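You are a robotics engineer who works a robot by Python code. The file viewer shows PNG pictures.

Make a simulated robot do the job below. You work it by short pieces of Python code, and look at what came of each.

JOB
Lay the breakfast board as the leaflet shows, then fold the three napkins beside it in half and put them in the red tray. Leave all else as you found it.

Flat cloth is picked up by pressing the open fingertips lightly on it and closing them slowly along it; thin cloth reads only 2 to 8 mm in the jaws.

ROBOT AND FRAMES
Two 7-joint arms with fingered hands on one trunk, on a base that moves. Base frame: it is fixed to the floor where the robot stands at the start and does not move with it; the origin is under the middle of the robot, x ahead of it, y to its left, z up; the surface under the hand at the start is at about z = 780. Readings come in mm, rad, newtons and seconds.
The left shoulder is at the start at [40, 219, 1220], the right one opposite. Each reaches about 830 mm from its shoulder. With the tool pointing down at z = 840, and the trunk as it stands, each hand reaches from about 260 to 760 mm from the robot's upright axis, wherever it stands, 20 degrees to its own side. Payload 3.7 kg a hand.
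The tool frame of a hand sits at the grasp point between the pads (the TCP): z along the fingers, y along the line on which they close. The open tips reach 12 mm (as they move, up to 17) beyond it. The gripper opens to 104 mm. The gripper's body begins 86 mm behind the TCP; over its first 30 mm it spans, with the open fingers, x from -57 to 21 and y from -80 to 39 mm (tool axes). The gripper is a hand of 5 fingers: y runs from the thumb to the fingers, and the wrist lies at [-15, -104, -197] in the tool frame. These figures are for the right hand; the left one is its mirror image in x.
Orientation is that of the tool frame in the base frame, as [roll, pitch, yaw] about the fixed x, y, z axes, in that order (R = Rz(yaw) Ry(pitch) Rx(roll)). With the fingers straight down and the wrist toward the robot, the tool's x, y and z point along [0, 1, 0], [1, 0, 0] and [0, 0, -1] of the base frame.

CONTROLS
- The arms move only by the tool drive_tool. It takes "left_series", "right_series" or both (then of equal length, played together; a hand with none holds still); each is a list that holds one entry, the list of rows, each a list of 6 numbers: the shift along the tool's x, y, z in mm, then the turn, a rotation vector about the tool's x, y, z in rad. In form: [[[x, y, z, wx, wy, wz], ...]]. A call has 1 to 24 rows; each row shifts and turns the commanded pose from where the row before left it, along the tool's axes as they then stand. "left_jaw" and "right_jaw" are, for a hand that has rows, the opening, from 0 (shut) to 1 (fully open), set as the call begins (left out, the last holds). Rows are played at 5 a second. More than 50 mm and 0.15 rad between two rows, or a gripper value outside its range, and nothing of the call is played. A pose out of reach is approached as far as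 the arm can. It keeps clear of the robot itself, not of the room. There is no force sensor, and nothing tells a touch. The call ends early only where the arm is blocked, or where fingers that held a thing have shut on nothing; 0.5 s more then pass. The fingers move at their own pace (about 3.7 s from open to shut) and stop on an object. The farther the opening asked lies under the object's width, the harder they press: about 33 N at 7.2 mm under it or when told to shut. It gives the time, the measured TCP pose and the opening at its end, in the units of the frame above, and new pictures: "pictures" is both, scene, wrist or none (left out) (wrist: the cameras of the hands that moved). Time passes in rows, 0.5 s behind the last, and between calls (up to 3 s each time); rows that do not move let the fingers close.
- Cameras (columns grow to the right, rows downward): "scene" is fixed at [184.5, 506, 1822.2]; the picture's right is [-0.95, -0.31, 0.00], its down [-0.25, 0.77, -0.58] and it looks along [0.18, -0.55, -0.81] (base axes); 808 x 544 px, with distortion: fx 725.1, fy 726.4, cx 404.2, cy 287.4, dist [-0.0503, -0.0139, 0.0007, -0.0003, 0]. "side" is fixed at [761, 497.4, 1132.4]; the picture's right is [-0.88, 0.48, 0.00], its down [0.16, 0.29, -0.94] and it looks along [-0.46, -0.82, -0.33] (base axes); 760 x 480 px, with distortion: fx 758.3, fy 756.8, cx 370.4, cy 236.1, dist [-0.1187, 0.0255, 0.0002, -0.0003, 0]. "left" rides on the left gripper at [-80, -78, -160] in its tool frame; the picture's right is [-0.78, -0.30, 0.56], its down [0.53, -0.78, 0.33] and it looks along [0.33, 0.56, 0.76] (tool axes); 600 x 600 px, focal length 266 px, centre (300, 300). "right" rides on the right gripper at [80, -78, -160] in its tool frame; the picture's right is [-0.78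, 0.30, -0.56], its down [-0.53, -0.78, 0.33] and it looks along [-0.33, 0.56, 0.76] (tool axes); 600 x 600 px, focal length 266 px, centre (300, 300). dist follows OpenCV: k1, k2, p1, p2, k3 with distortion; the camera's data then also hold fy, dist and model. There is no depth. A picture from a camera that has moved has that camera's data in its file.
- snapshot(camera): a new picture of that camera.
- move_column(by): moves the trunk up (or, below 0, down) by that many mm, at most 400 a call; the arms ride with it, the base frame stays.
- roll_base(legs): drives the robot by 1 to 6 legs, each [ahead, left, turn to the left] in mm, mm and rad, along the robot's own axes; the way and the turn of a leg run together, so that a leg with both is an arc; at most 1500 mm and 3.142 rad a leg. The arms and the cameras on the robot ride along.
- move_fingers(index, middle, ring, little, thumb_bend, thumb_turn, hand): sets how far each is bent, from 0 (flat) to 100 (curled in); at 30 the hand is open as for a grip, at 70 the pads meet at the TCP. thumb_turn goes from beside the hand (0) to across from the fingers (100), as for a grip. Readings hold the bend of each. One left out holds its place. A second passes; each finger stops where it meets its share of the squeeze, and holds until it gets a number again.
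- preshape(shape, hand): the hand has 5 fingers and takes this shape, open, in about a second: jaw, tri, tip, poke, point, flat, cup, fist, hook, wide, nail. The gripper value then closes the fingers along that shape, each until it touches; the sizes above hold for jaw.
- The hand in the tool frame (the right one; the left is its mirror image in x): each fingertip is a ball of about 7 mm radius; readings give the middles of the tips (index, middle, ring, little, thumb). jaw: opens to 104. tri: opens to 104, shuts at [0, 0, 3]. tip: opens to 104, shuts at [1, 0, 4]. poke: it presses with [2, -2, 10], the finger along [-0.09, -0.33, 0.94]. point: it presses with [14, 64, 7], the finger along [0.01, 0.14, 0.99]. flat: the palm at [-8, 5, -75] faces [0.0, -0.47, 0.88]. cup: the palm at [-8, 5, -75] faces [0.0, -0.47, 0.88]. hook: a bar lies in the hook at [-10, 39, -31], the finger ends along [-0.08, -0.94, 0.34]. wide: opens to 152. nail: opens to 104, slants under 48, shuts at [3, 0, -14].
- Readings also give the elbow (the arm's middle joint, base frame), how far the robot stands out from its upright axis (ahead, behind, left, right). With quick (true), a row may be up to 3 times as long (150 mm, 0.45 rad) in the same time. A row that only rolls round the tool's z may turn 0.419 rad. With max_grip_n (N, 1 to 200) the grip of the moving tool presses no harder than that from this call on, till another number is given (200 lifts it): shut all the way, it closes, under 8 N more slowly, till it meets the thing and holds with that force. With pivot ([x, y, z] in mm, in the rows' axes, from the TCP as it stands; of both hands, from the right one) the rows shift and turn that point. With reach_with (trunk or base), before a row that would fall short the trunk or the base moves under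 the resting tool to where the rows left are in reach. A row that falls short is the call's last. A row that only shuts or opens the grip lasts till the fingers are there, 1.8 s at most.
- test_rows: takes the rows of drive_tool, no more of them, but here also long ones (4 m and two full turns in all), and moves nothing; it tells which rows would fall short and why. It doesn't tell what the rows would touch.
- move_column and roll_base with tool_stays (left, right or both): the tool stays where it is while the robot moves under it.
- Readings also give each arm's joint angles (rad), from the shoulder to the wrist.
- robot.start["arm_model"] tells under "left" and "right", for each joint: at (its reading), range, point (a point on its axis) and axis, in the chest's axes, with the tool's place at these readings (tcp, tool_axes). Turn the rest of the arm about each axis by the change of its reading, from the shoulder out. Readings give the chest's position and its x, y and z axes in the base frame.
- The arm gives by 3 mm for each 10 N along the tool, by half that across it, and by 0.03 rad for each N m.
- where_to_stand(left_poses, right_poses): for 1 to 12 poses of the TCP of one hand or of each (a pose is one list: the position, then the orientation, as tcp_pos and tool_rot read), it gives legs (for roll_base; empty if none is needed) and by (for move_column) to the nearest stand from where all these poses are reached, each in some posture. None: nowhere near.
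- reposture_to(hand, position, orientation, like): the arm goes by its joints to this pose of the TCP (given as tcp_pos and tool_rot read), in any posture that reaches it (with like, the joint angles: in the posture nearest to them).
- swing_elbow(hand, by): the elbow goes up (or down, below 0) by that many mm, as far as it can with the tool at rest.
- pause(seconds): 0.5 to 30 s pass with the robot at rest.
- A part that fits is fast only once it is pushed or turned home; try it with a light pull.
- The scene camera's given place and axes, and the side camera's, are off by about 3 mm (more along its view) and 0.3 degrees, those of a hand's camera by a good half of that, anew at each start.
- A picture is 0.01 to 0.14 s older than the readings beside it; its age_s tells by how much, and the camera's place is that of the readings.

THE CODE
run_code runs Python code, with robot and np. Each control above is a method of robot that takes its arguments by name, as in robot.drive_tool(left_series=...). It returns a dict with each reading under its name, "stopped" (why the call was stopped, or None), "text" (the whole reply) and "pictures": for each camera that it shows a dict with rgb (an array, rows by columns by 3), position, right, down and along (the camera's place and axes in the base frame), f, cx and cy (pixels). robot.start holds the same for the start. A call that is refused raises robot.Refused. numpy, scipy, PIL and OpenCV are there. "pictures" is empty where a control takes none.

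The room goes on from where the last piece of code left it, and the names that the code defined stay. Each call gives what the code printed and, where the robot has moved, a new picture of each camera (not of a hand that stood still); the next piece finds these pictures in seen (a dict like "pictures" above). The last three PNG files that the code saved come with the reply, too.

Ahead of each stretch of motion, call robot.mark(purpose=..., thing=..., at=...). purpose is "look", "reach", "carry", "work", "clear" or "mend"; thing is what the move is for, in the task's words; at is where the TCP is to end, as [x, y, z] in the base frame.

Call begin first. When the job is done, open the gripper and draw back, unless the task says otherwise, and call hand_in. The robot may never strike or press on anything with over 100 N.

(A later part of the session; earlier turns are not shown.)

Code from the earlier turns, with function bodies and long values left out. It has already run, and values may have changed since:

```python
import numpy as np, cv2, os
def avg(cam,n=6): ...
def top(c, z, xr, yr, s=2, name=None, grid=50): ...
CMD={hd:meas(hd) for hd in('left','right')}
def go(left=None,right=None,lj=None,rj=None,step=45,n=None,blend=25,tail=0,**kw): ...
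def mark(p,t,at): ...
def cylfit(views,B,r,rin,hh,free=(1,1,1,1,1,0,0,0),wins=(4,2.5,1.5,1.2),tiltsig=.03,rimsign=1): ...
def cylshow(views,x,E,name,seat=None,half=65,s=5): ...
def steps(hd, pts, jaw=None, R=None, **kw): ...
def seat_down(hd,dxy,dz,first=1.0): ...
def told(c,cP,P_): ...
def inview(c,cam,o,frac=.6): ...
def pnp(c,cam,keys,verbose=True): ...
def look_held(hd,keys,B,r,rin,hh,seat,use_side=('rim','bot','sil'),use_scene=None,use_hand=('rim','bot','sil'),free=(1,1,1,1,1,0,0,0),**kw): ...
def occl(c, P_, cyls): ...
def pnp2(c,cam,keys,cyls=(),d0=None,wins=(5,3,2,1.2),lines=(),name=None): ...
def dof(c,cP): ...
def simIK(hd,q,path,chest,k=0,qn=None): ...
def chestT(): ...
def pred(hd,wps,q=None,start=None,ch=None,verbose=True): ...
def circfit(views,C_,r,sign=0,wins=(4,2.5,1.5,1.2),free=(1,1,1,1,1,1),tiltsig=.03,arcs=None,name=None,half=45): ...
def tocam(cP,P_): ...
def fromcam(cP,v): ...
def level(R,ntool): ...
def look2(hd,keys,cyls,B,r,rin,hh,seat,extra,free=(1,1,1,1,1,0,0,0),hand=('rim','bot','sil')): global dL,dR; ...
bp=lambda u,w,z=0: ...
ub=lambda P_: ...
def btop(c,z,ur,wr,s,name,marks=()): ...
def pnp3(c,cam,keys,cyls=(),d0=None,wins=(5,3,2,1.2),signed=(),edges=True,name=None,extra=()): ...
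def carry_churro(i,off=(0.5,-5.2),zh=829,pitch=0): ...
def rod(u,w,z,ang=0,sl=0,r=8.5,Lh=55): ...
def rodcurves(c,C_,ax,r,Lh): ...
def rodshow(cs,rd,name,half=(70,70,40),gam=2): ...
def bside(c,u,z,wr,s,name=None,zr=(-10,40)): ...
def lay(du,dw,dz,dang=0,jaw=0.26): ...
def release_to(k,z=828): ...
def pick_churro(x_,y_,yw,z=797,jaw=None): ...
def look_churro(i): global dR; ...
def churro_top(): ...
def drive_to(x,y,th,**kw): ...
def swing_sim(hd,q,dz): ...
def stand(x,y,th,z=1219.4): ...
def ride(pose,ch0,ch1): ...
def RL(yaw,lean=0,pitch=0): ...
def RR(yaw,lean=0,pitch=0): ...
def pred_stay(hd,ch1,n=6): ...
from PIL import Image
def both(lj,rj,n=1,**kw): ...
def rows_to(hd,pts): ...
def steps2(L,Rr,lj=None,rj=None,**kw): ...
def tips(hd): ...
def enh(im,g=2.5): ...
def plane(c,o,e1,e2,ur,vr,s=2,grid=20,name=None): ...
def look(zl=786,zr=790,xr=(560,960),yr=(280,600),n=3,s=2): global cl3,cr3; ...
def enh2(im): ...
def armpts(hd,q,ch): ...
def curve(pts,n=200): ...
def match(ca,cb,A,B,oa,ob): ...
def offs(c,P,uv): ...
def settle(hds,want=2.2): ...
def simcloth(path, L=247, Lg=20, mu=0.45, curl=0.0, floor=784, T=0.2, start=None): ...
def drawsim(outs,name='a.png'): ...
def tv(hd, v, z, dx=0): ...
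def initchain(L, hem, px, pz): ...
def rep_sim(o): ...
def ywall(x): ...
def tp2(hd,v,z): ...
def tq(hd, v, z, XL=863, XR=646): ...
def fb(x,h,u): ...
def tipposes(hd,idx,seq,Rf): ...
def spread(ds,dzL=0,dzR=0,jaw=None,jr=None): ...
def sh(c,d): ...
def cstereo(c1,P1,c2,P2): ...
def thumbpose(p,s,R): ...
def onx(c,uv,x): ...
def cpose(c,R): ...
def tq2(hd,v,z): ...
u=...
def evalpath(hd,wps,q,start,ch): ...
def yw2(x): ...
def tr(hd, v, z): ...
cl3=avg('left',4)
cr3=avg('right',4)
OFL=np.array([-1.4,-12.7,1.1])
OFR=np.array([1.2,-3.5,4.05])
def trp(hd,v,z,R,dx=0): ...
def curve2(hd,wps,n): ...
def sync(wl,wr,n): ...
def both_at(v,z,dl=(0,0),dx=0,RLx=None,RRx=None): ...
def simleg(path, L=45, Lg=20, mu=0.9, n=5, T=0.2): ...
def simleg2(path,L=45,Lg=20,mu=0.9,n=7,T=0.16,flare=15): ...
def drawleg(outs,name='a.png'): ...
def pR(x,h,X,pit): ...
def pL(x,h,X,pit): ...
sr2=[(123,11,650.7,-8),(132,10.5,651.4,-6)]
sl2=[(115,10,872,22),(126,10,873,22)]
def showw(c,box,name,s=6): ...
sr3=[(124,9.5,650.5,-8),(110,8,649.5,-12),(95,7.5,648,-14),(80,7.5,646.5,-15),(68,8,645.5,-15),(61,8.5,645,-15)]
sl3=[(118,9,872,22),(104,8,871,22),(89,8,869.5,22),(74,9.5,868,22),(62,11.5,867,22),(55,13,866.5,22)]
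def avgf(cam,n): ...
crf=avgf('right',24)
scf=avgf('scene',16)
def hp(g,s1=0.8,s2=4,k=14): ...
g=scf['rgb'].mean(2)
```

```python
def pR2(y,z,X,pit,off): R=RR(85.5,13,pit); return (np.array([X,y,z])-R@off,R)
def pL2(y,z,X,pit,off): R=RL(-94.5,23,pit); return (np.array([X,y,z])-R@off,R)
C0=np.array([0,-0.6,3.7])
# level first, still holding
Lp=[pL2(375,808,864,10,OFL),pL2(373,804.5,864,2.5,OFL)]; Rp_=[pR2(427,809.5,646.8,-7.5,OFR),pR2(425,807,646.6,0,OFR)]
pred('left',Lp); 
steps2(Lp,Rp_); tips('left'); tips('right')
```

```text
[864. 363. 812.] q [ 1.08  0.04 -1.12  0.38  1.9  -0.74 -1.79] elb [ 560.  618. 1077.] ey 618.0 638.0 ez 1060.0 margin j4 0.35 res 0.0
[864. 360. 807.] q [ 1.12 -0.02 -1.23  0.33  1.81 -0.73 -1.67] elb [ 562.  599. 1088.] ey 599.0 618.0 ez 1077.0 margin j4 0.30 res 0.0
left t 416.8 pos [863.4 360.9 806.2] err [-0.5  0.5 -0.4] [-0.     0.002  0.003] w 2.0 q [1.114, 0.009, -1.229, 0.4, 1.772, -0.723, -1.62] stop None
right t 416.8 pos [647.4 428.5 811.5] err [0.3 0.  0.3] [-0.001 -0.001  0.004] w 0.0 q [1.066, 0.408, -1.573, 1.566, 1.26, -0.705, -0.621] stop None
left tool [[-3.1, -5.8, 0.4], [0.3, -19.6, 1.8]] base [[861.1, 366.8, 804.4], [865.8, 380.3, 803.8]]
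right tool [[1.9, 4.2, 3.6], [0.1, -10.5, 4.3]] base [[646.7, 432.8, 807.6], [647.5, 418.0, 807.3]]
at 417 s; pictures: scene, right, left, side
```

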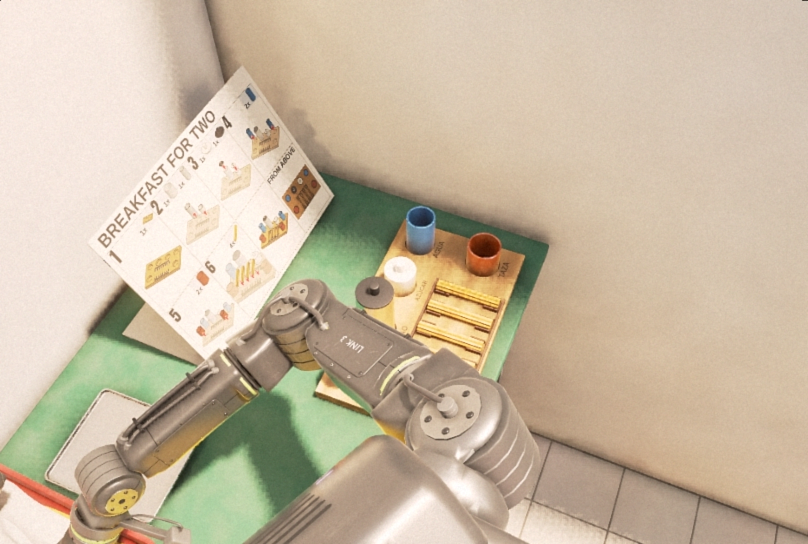

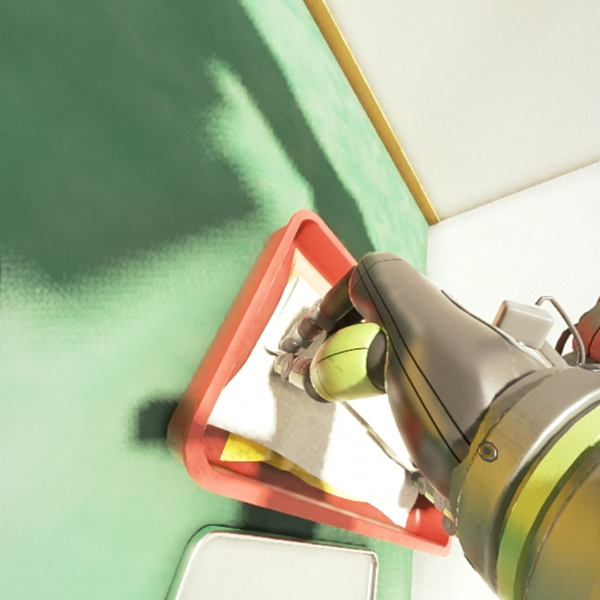

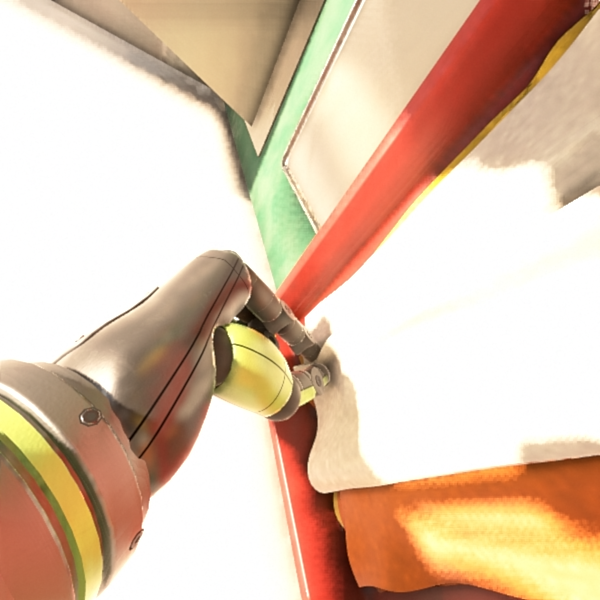

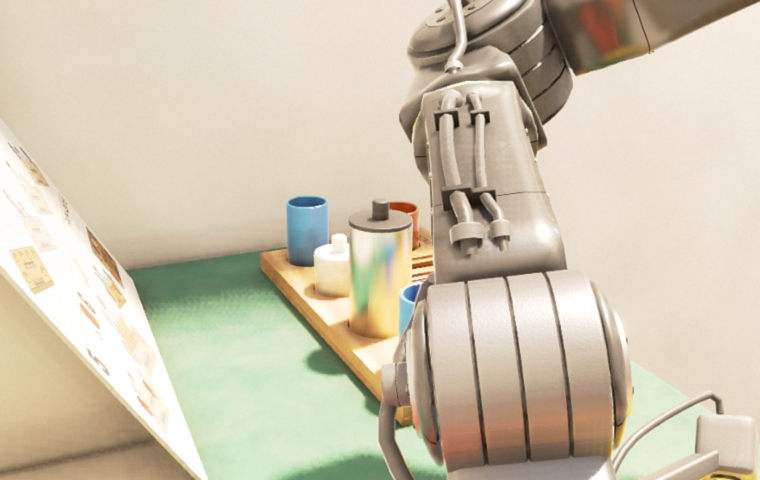

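```python
Lc=CMD['left'][0].copy(); Rc_=CMD['right'][0].copy()
ds=[4,7,10,12,13]
steps2([tuple(Lc+[0,0,-min(1,0.5*(i+1))]) for i in range(5)],[tuple(Rc_-u*d+[0,0,-min(3,2*(i+1))]) for i,d in enumerate(ds)],lj=0.22,rj=0.22)
tips('left'); tips('right')
look(798,803,yr=(270,590),n=8)
showw(cr3,(170,280,430,540),'a.png',5)
```

```text
Traceback (most recent call last):
  File "code203", line 3, in <module>
    steps2([tuple(Lc+[0,0,-min(1,0.5*(i+1))]) for i in range(5)],[tuple(Rc_-u*d+[0,0,-min(3,2*(i+1))]) for i,d in enumerate(ds)],lj=0.22,rj=0.22)
                                                                        ~~~^~~~
ValueError: operands could not be broadcast together with shapes (3,) (2,)
at 417 s; pictures: none, as the robot has not moved
```

```python
UY=np.array([0.078,0.997,0])
steps2([tuple(Lc+[0,0,-min(1,0.5*(i+1))]) for i in range(5)],[tuple(Rc_-UY*d+[0,0,-min(3,2*(i+1))]) for i,d in enumerate(ds)],lj=0.22,rj=0.22)
tips('left'); tips('right')
look(798,803,yr=(270,590),n=8)
showw(cr3,(170,280,430,540),'a.png',5)
```

```text
left t 418.3 pos [863.9 359.5 804.9] err [ 0.  -0.9 -0.7] [-0.     0.002  0.003] w 21.7 q [1.117, -0.007, -1.218, 0.367, 1.782, -0.728, -1.646] stop None
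right t 418.3 pos [646.2 414.7 808.9] err [ 0.1 -0.8  0.7] [ 0.001 -0.     0.002] w 24.1 q [1.059, 0.443, -1.569, 1.578, 1.279, -0.7, -0.654] stop None
left tool [[-0.4, 18.3, 3.8], [0.8, -18.9, 2.2]] base [[863.6, 341.0, 802.0], [866.9, 378.1, 802.4]]
right tool [[1.0, 18.0, 5.0], [-0.6, -18.7, 3.4]] base [[647.7, 432.6, 803.8], [646.1, 396.0, 805.7]]
at 418 s; pictures: scene, right, left, side, b.png, a.png
```

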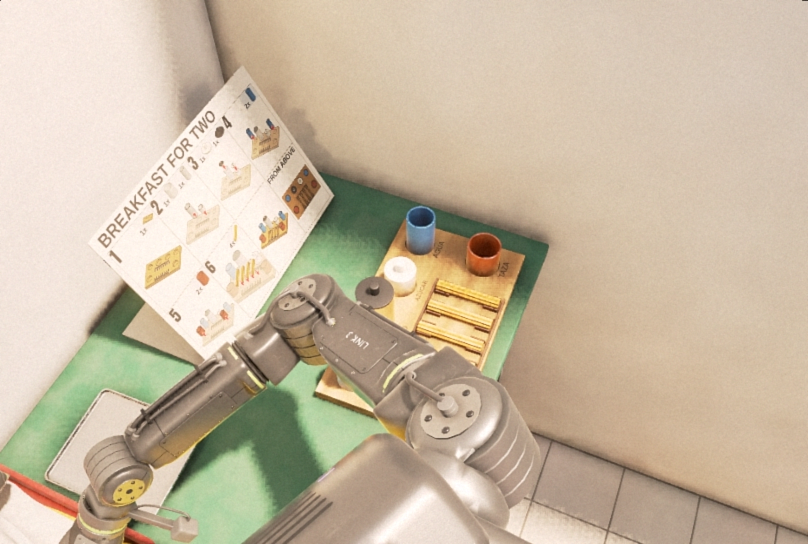

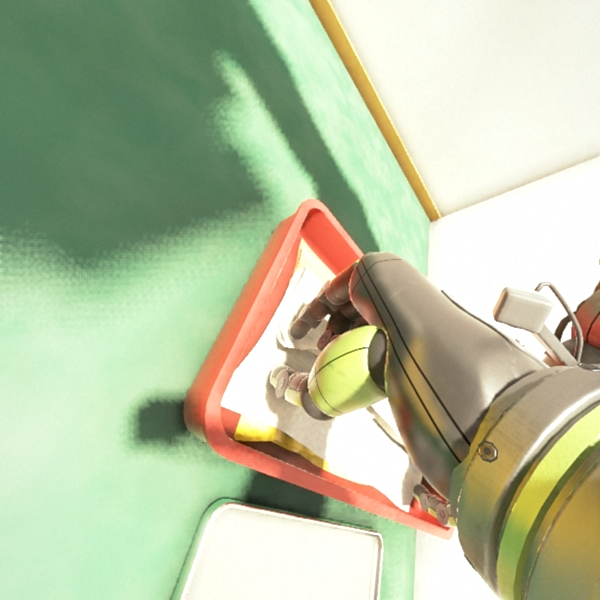

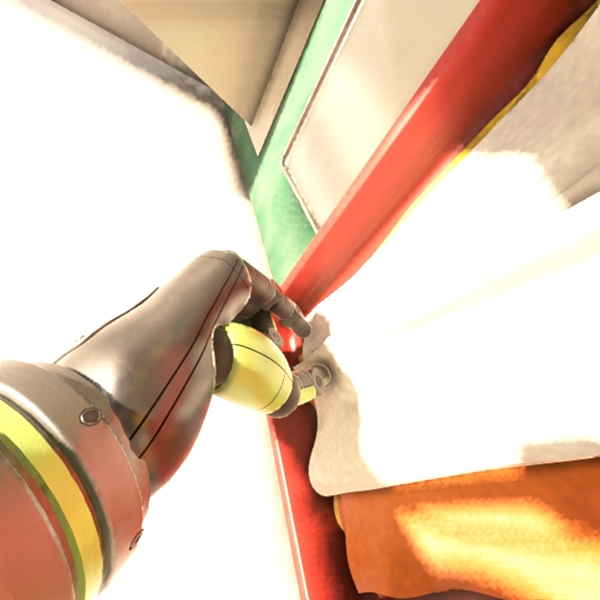

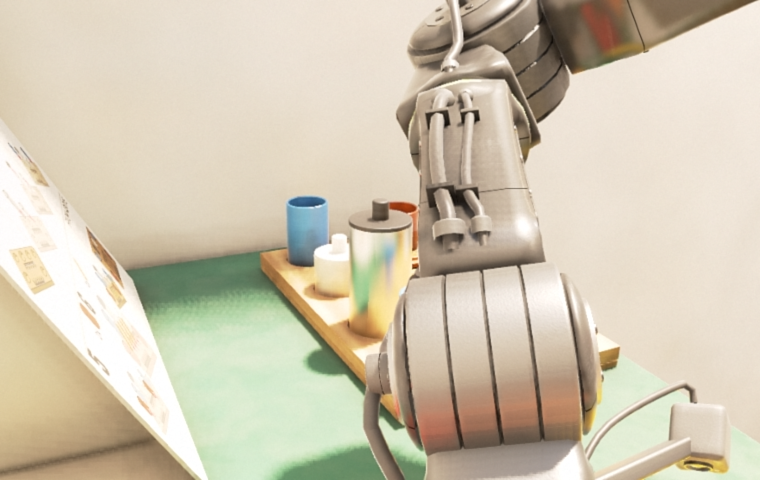

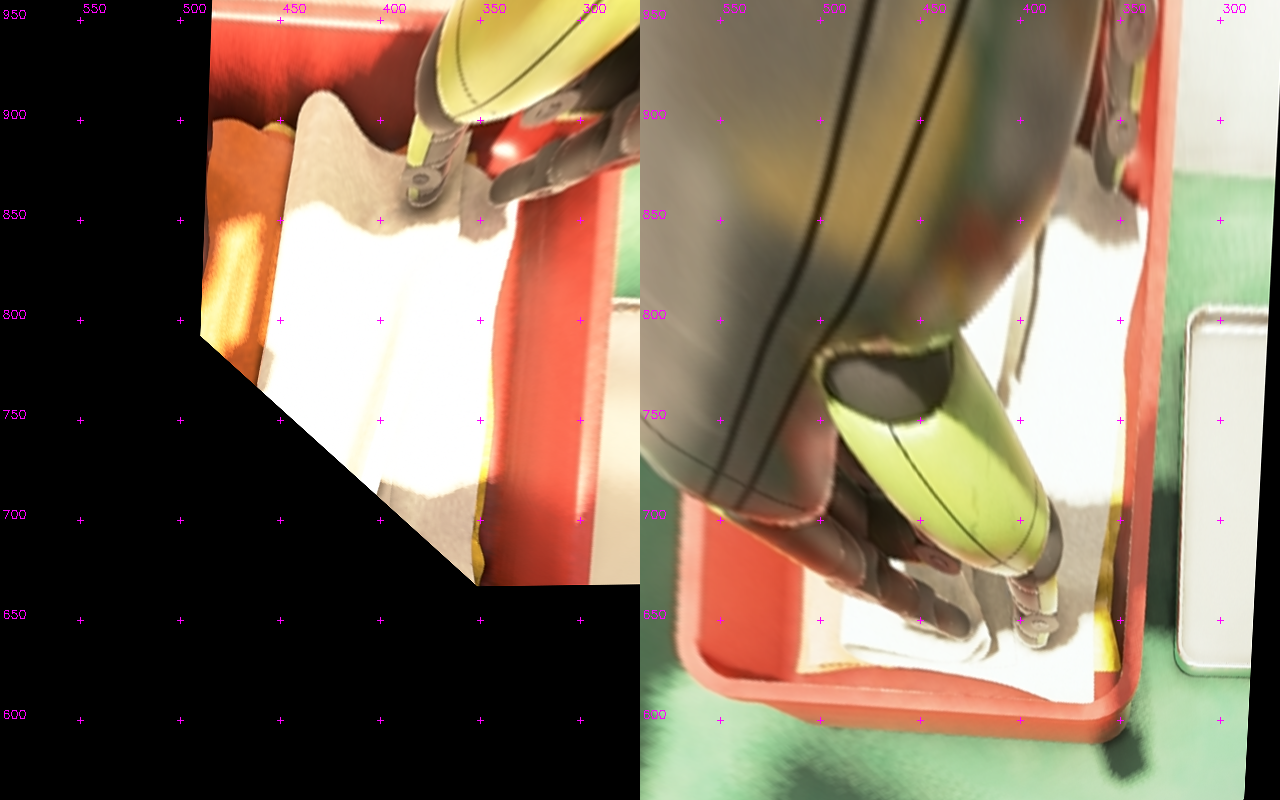

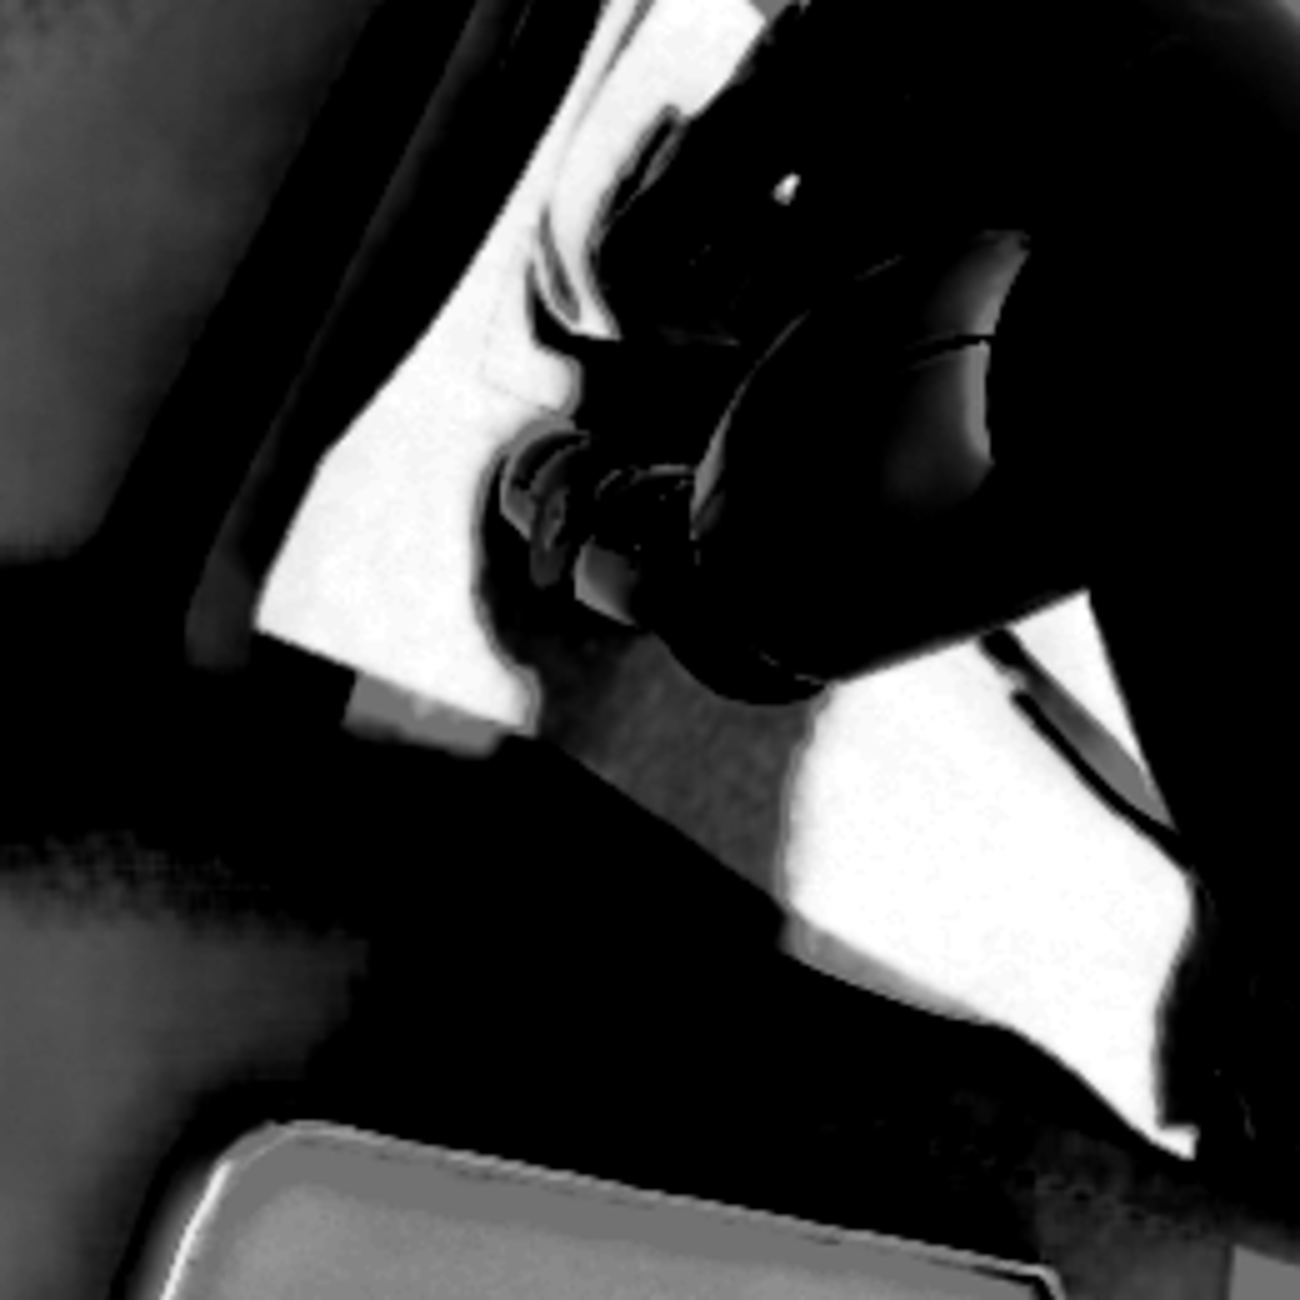

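```python
wl=[(CMD['left'][0]+[0,1,20],CMD['left'][1]),(np.array([858,368,850.]),RL(-94.5,23,-10))]
wr=[(CMD['right'][0]+[0,1,20],CMD['right'][1]),(np.array([650,452,848.]),RR(85.5,11,20))]
pred('left',wl); pred('right',wr)
mark('mend','white napkin',wr[-1][0])
go(left=wl,right=wr,n=6,blend=12)
look(798,803,yr=(270,590),n=10)
showw(cr3,(130,300,450,600),'a.png',4)
Image.fromarray(np.clip((cl3['rgb'][200:500,270:520].astype(float)-120)*255/135,0,255).astype(np.uint8)).resize((1000,1200),Image.BICUBIC).save('c.png')
```

```text
[864. 361. 826.] q [ 1.13  0.06 -1.26  0.5   1.74 -0.73 -1.53] elb [ 568.  623. 1090.] ey 594.0 623.0 ez 1088.0 margin j4 0.26 res 0.0
[858. 368. 850.] q [ 1.24  0.07 -1.46  0.64  1.54 -0.8  -1.18] elb [ 579.  624. 1119.] ey 623.0 627.0 ez 1090.0 margin j2 0.46 res 0.0
[646. 417. 828.] q [ 1.09  0.45 -1.56  1.61  1.29 -0.73 -0.62] elb [ 445.   78. 1083.] ey 78.0 82.0 ez 1074.0 margin j2 0.84 res 0.0
[650. 452. 848.] q [ 0.93  0.47 -1.38  1.54  1.7  -0.58 -1.06] elb [ 418.   76. 1047.] ey 73.0 78.0 ez 1047.0 margin j2 0.85 res 0.0
left t 420.6 pos [857.  367.3 850.1] err [-1.  -0.7  0.1] [-0.005  0.004 -0.003] w 21.7 q [1.269, 0.086, -1.539, 0.668, 1.613, -0.775, -1.168] stop None
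right t 420.6 pos [649.8 451.7 848. ] err [-0.2 -0.3  0. ] [-0.002 -0.003 -0.001] w 24.1 q [0.925, 0.475, -1.384, 1.555, 1.676, -0.574, -1.038] stop None
at 421 s; pictures: scene, right, left, side, b.png, a.png, c.png
```

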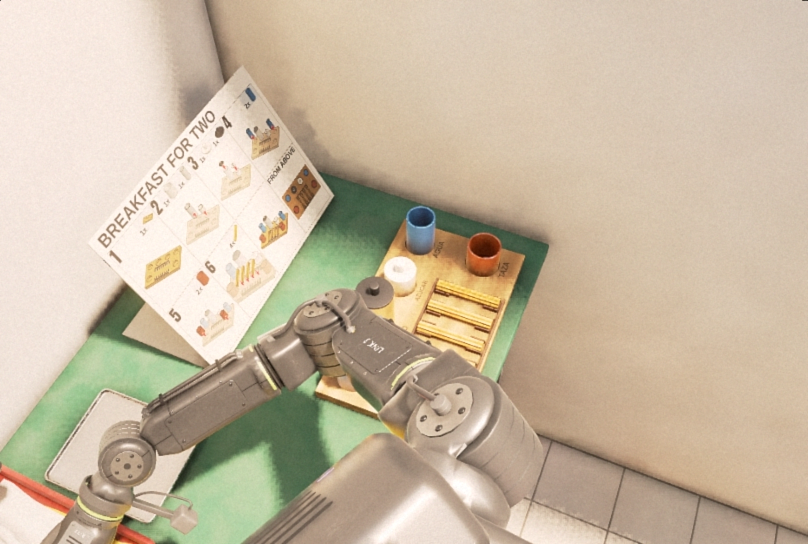

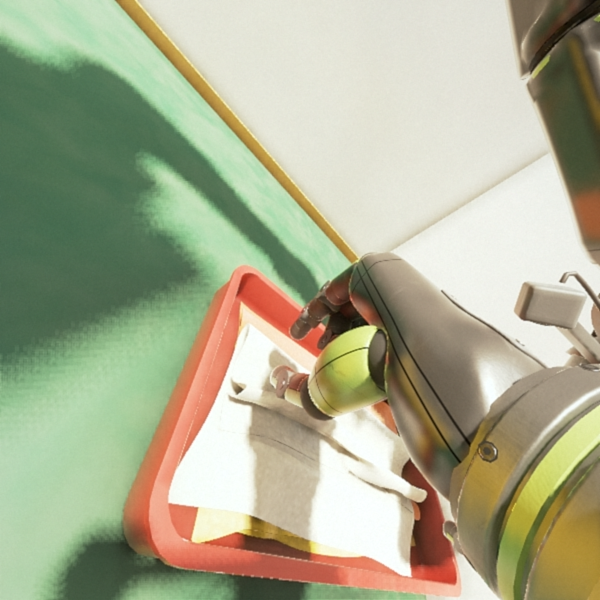

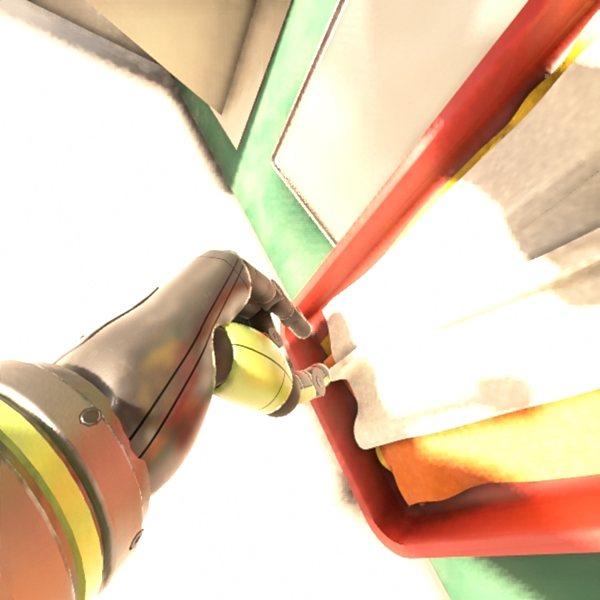

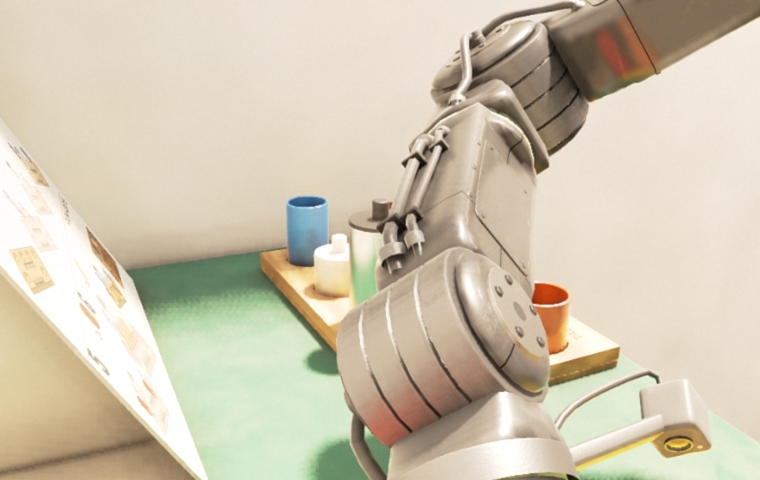

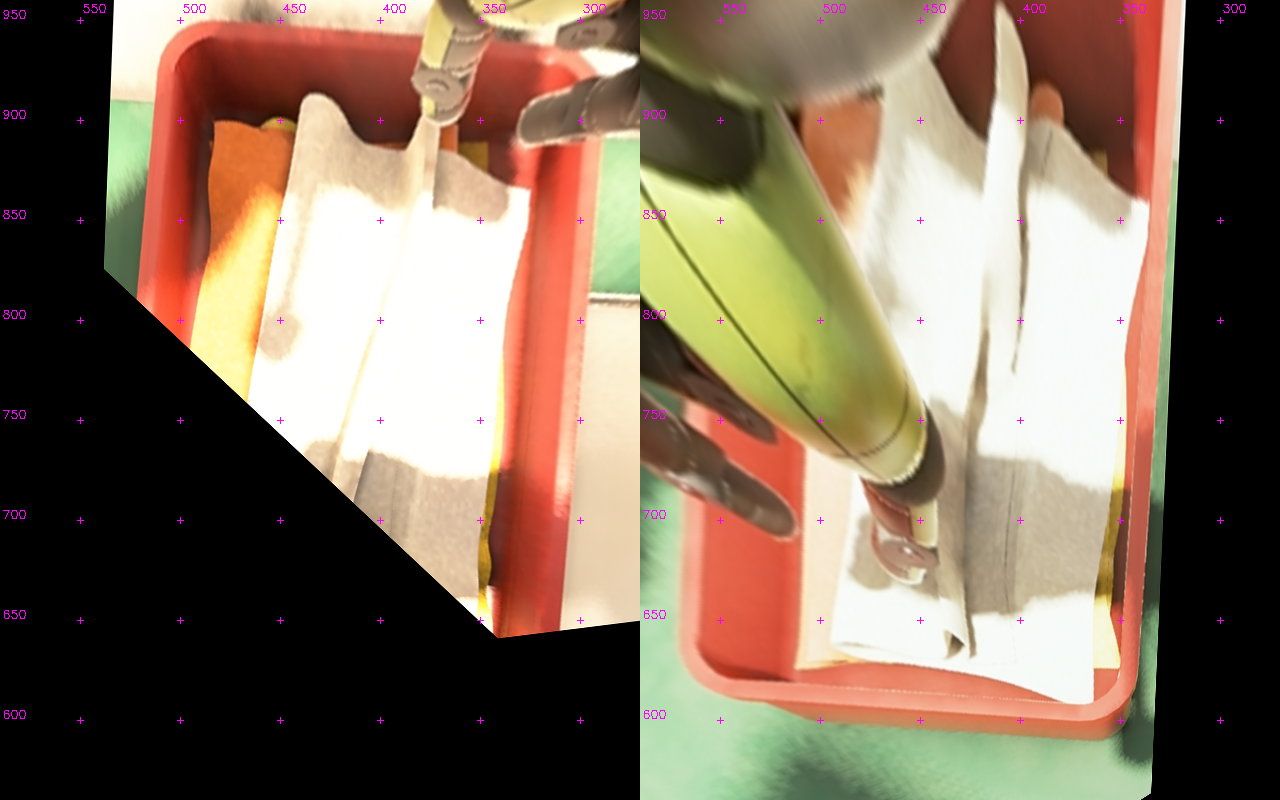

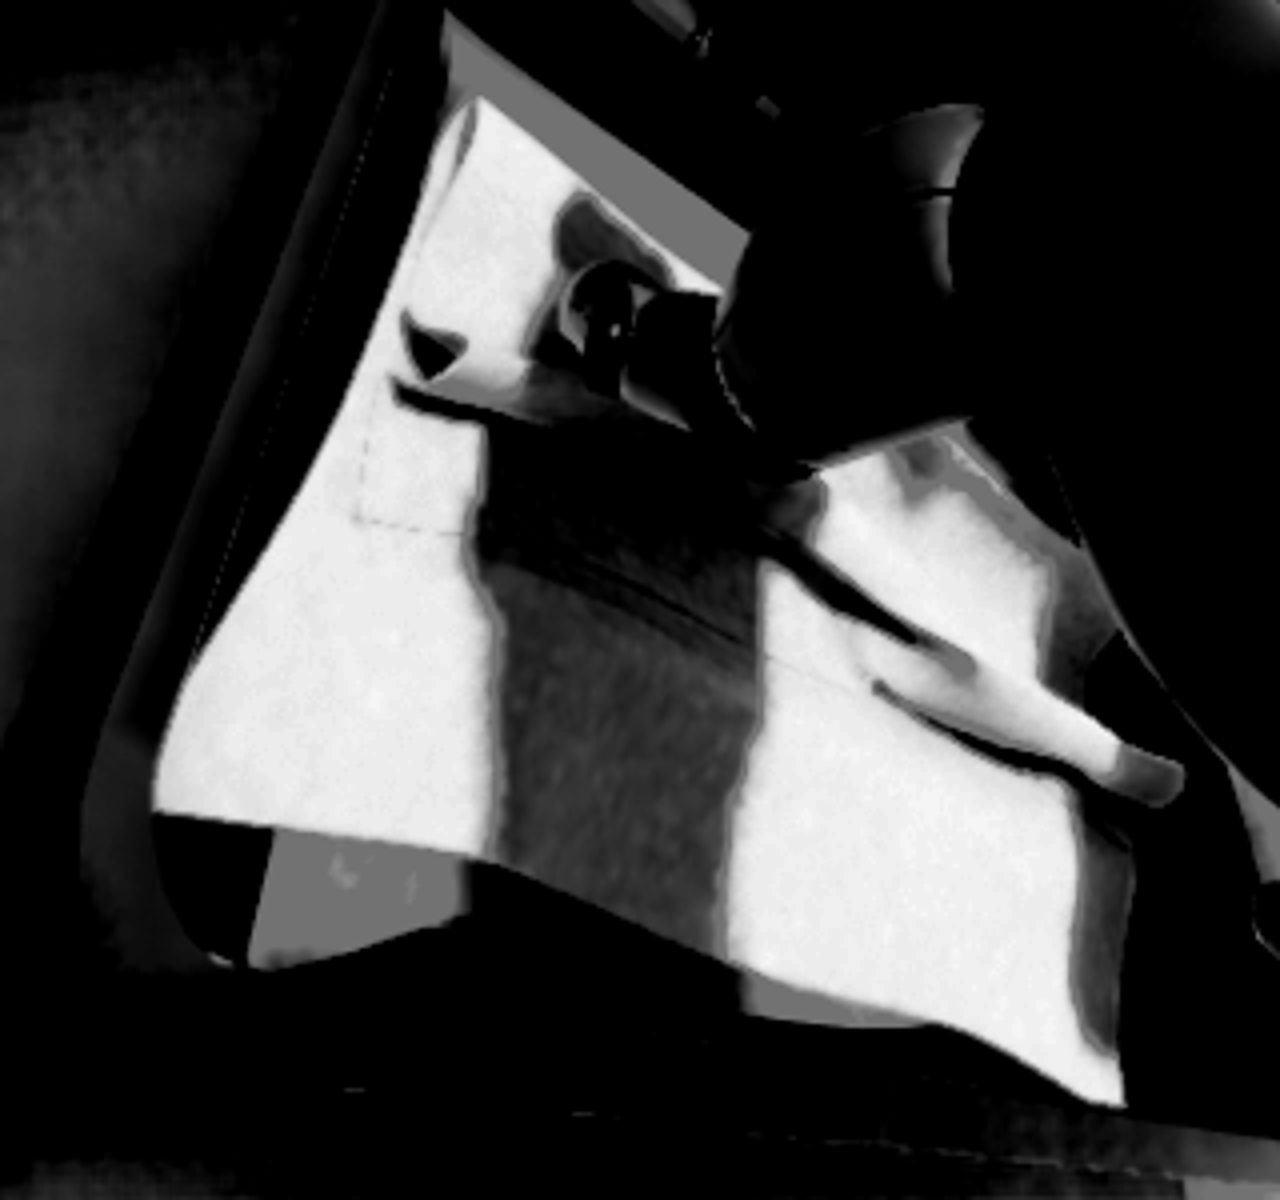

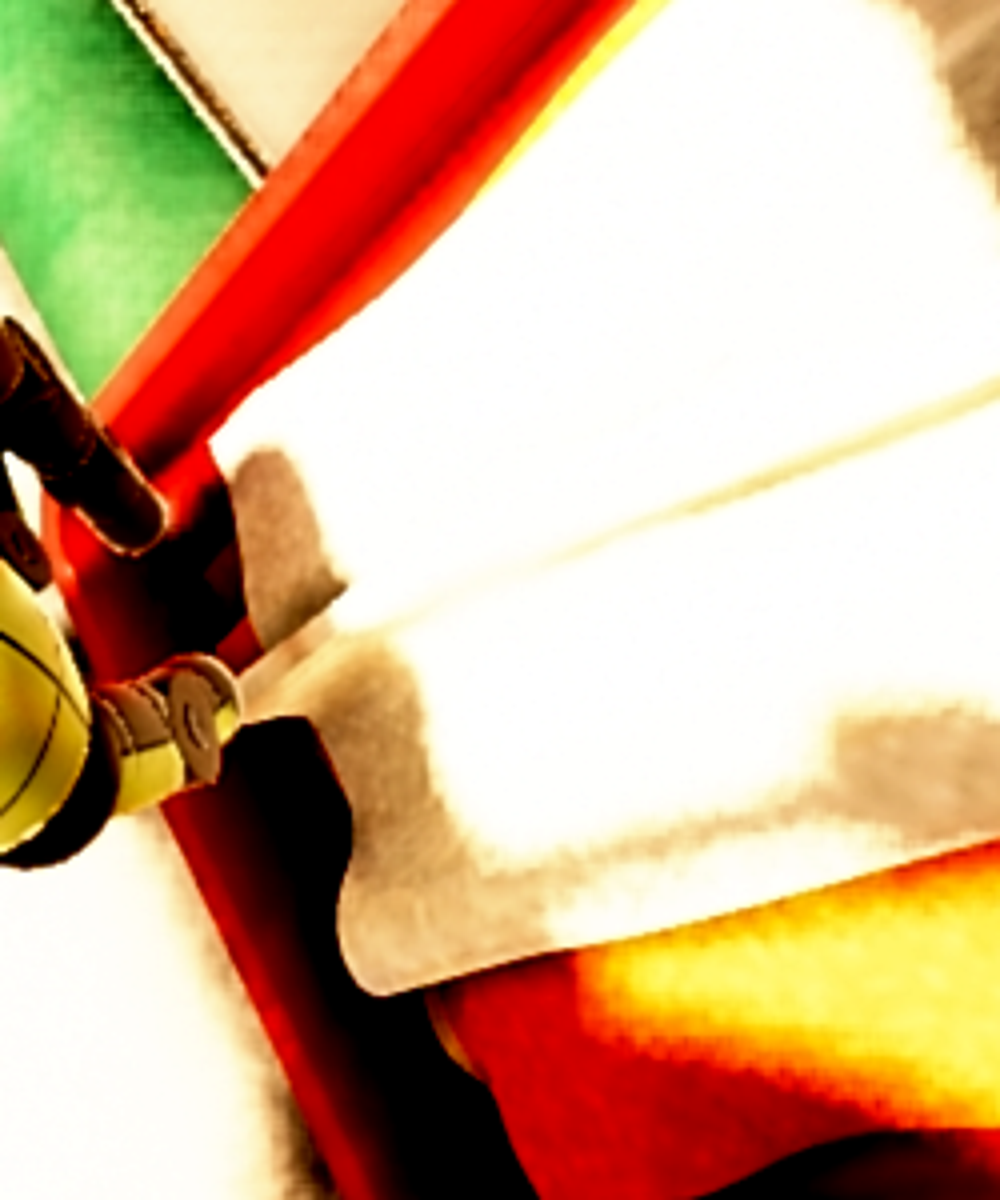

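```python
Rs_=RR(85.5,9,2.5)
g=np.array([690,434.5,807.0])
wr=[(g+[-2,2,26],Rs_),(g+[0,0,10],Rs_),(g,Rs_)]
pred('right',wr)
mark('mend','white napkin',g-UY*20)
go(right=wr,rj=0.30,n=6,blend=10)
tips('right')
cr3=avg('right',6); cl3=avg('left',4)
Image.fromarray(np.hstack([top(cl3,798,(560,960),(270,590),2),top(cr3,803,(560,960),(270,590),2)])).save('b.png')
showw(cr3,(170,270,430,530),'a.png',5)
```

```text
[688. 436. 833.] q [ 1.11  0.32 -1.51  1.35  1.54 -0.77 -0.85] elb [ 467.  115. 1084.] ey 76.0 115.0 ez 1047.0 margin j2 0.72 res 0.0
[690. 434. 817.] q [ 1.08  0.3  -1.51  1.3   1.56 -0.76 -0.9 ] elb [ 465.  120. 1077.] ey 115.0 120.0 ez 1077.0 margin j2 0.71 res 0.0
[690. 434. 807.] q [ 1.07  0.29 -1.51  1.27  1.56 -0.75 -0.92] elb [ 463.  123. 1072.] ey 120.0 123.0 ez 1072.0 margin j2 0.70 res 0.0
right t 422.3 pos [689.6 434.3 807.5] err [-0.4 -0.2  0.5] [ 0.001 -0.002  0.   ] w 30.9 q [1.077, 0.302, -1.52, 1.292, 1.557, -0.738, -0.908] stop None
right tool [[-0.3, 21.2, 3.9], [0.1, -23.6, 3.5]] base [[692.2, 455.5, 804.7], [688.2, 410.9, 803.0]]
at 422 s; pictures: scene, right, side, b.png, a.png
```

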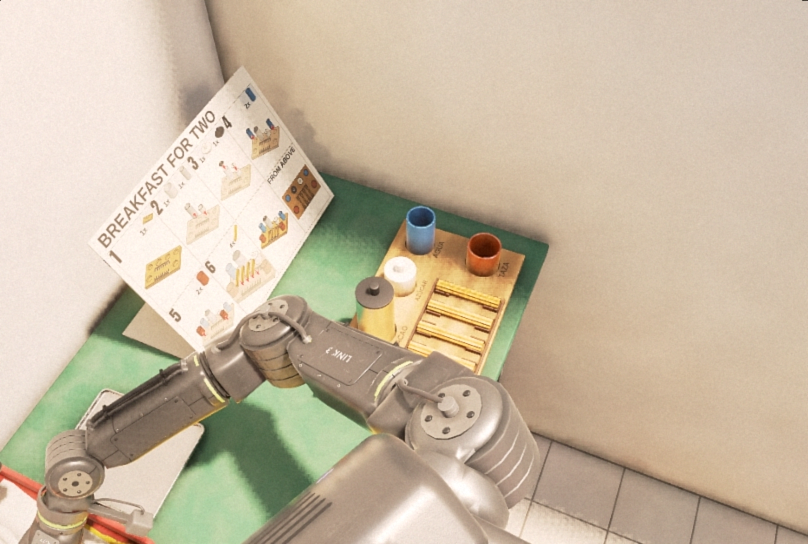

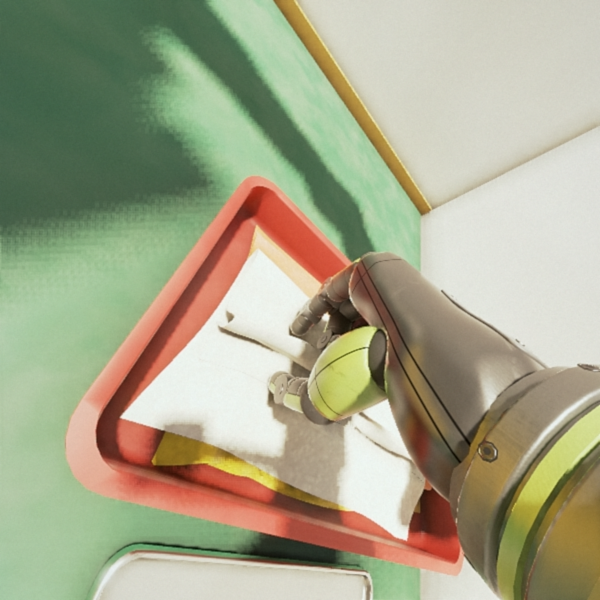

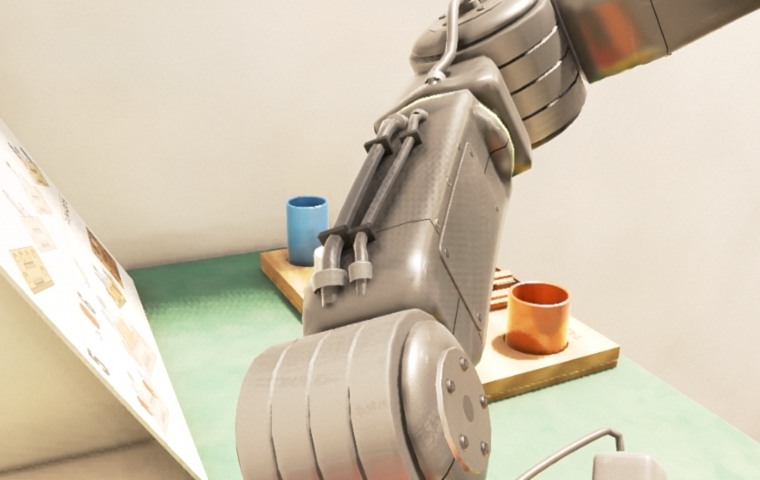

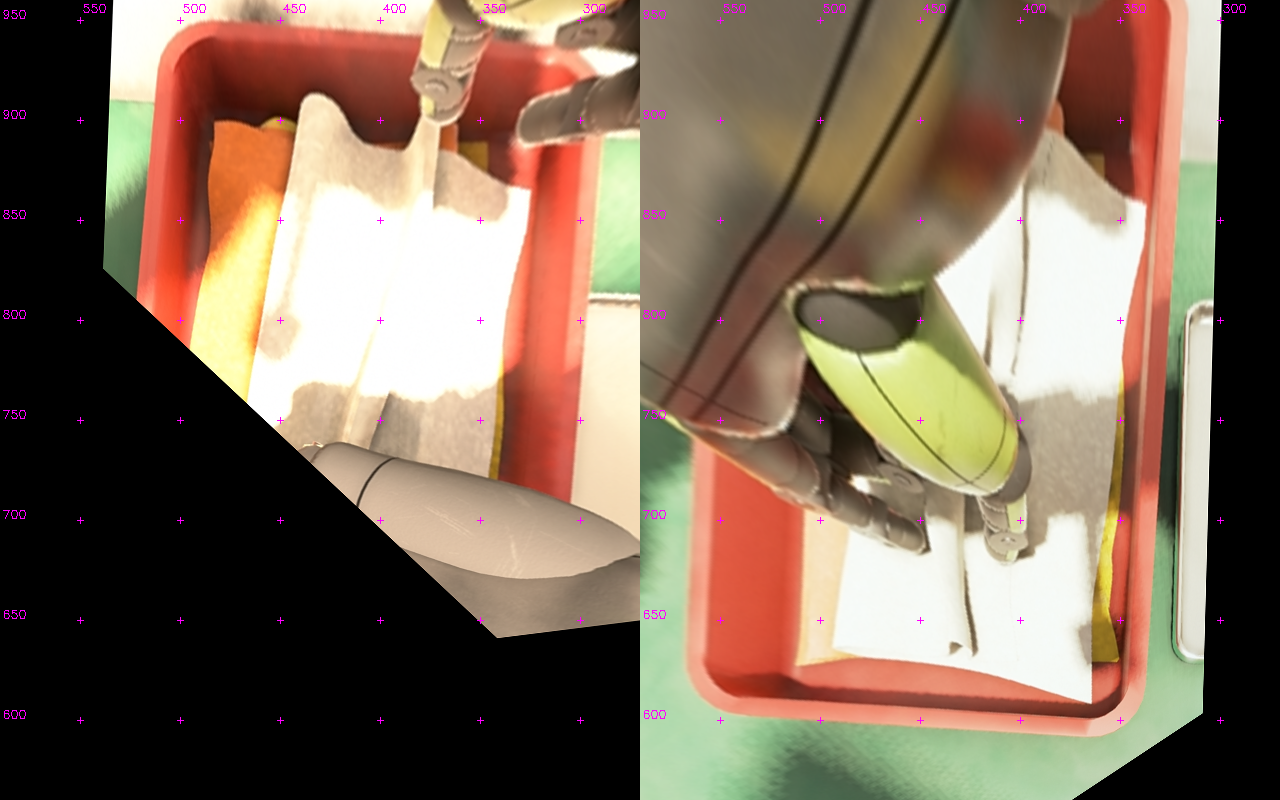

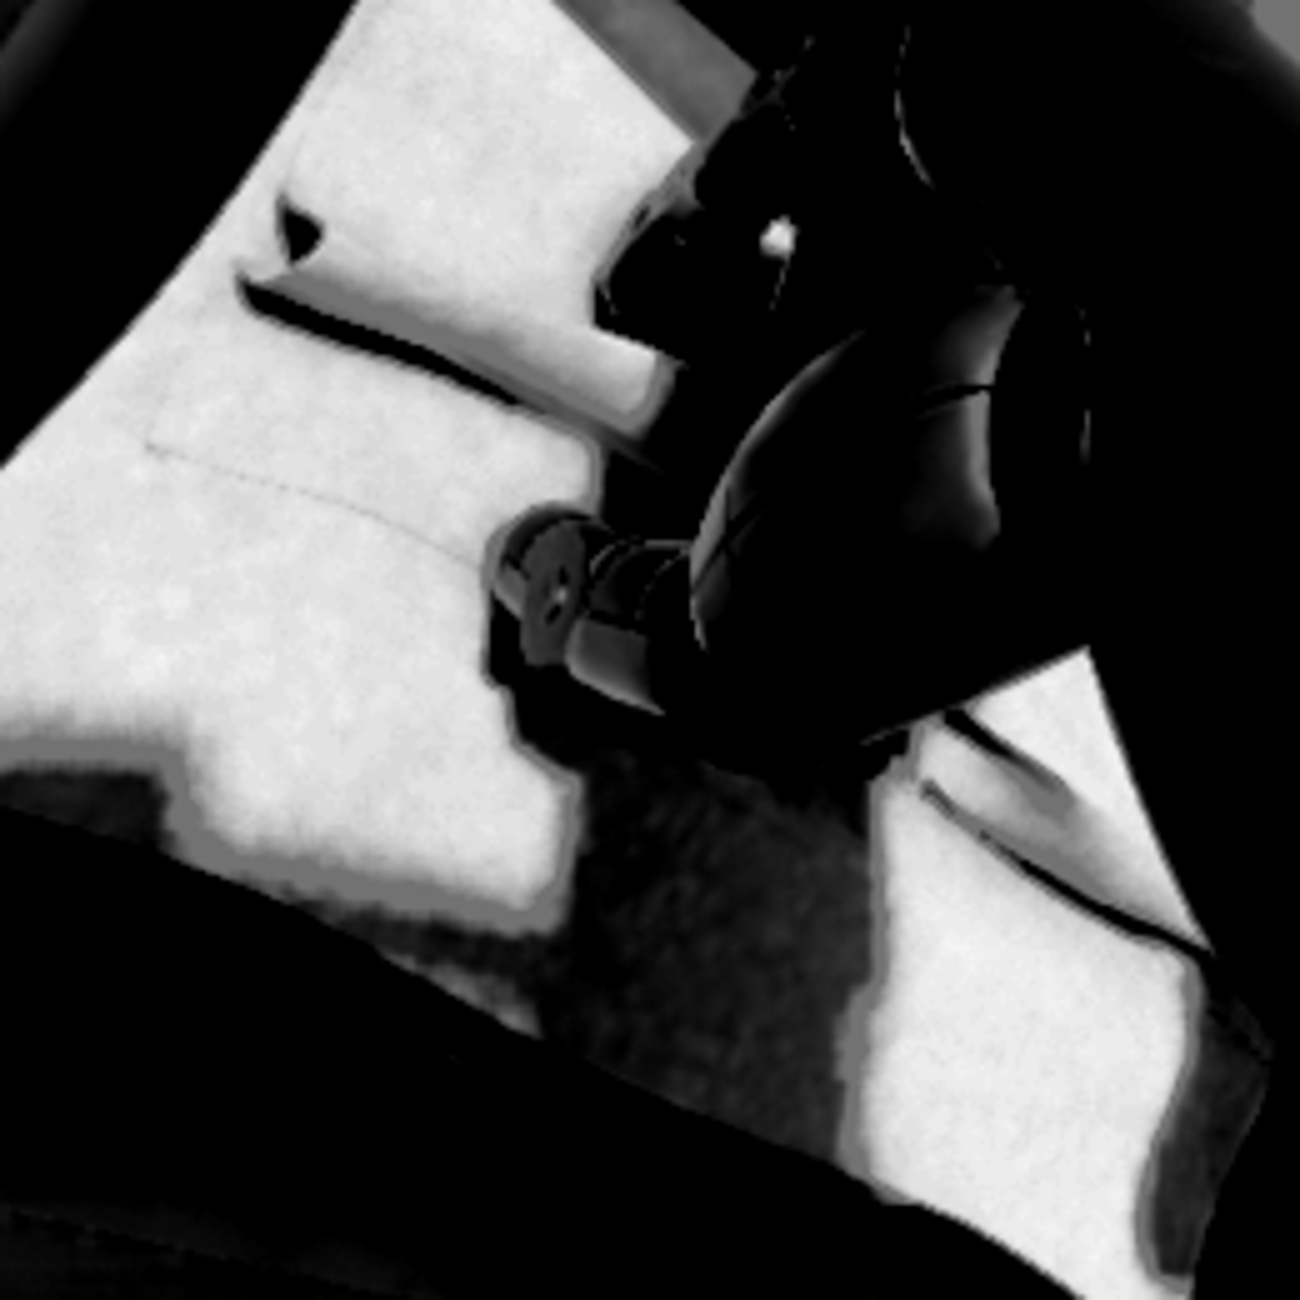

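```python
Rs_=RR(85.5,9,1.0)
g=np.array([690.3,438.5,807.5])
steps2(None,[(g,Rs_),(g+[0,0,-2.5],Rs_)]); tips('right')
```

```text
right t 423.2 pos [690.6 438.4 805.4] err [ 0.3 -0.1  0.4] [ 0.004 -0.     0.   ] w 31.1 q [1.086, 0.278, -1.532, 1.276, 1.534, -0.747, -0.88] stop None
right tool [[-0.3, 21.2, 3.9], [0.1, -23.6, 3.5]] base [[693.2, 459.5, 802.0], [689.2, 414.9, 801.4]]
at 423 s; pictures: scene, right, side
```

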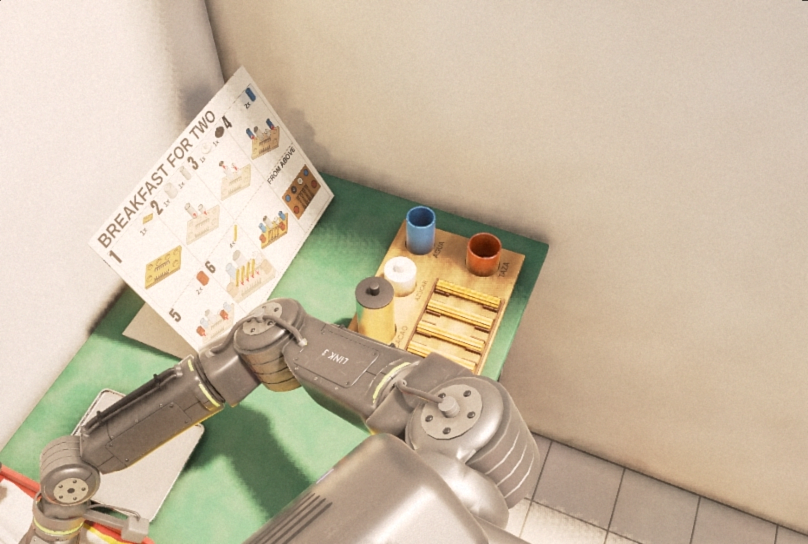

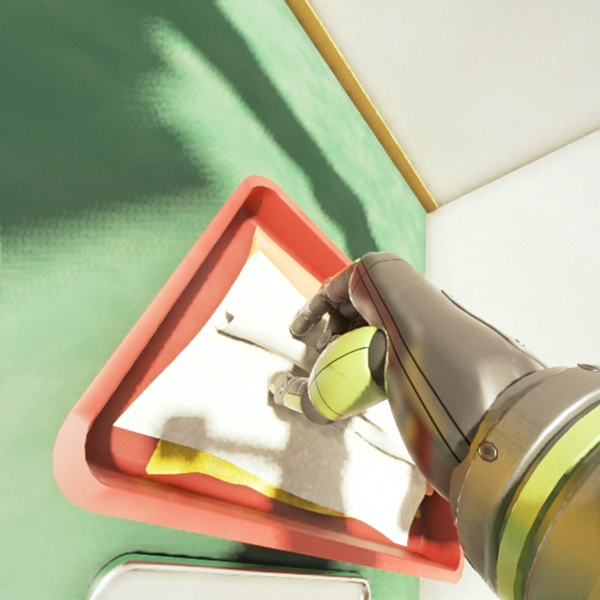

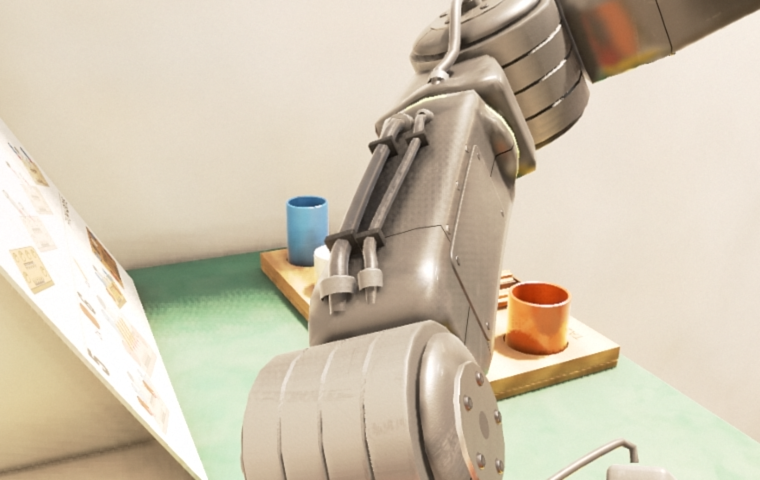

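```python
c0=CMD['right'][0].copy()
steps2(None,[(c0+[0,0,-1.3],Rs_)]); 
c0=CMD['right'][0].copy()
steps2(None,[(c0-UY*d,RR(85.5,9,1+0.15*(i+1))) for i,d in enumerate([4.5,7.5,10,11])],rj=0.51)
tips('right')
cr3=avg('right',8); cl3=avg('left',4)
Image.fromarray(np.hstack([top(cl3,798,(560,960),(270,590),2),top(cr3,803,(560,960),(270,590),2)])).save('b.png')
showw(cr3,(140,250,430,540),'a.png',4)
```

```text
right t 423.7 pos [690.7 438.8 804.9] err [0.4 0.3 1.2] [ 0.004 -0.002  0.   ] w 32.2 q [1.086, 0.276, -1.534, 1.274, 1.532, -0.747, -0.88] stop None
right t 425.0 pos [689.8 427.2 805. ] err [ 0.4 -0.3  1.3] [-0.    -0.005  0.   ] w 42.0 q [1.077, 0.311, -1.52, 1.293, 1.545, -0.747, -0.908] stop None
right tool [[0.9, 22.1, 3.3], [-0.3, -29.0, 3.0]] base [[691.2, 449.3, 802.2], [688.3, 398.3, 801.3]]
at 426 s; pictures: scene, right, side, b.png, a.png
```

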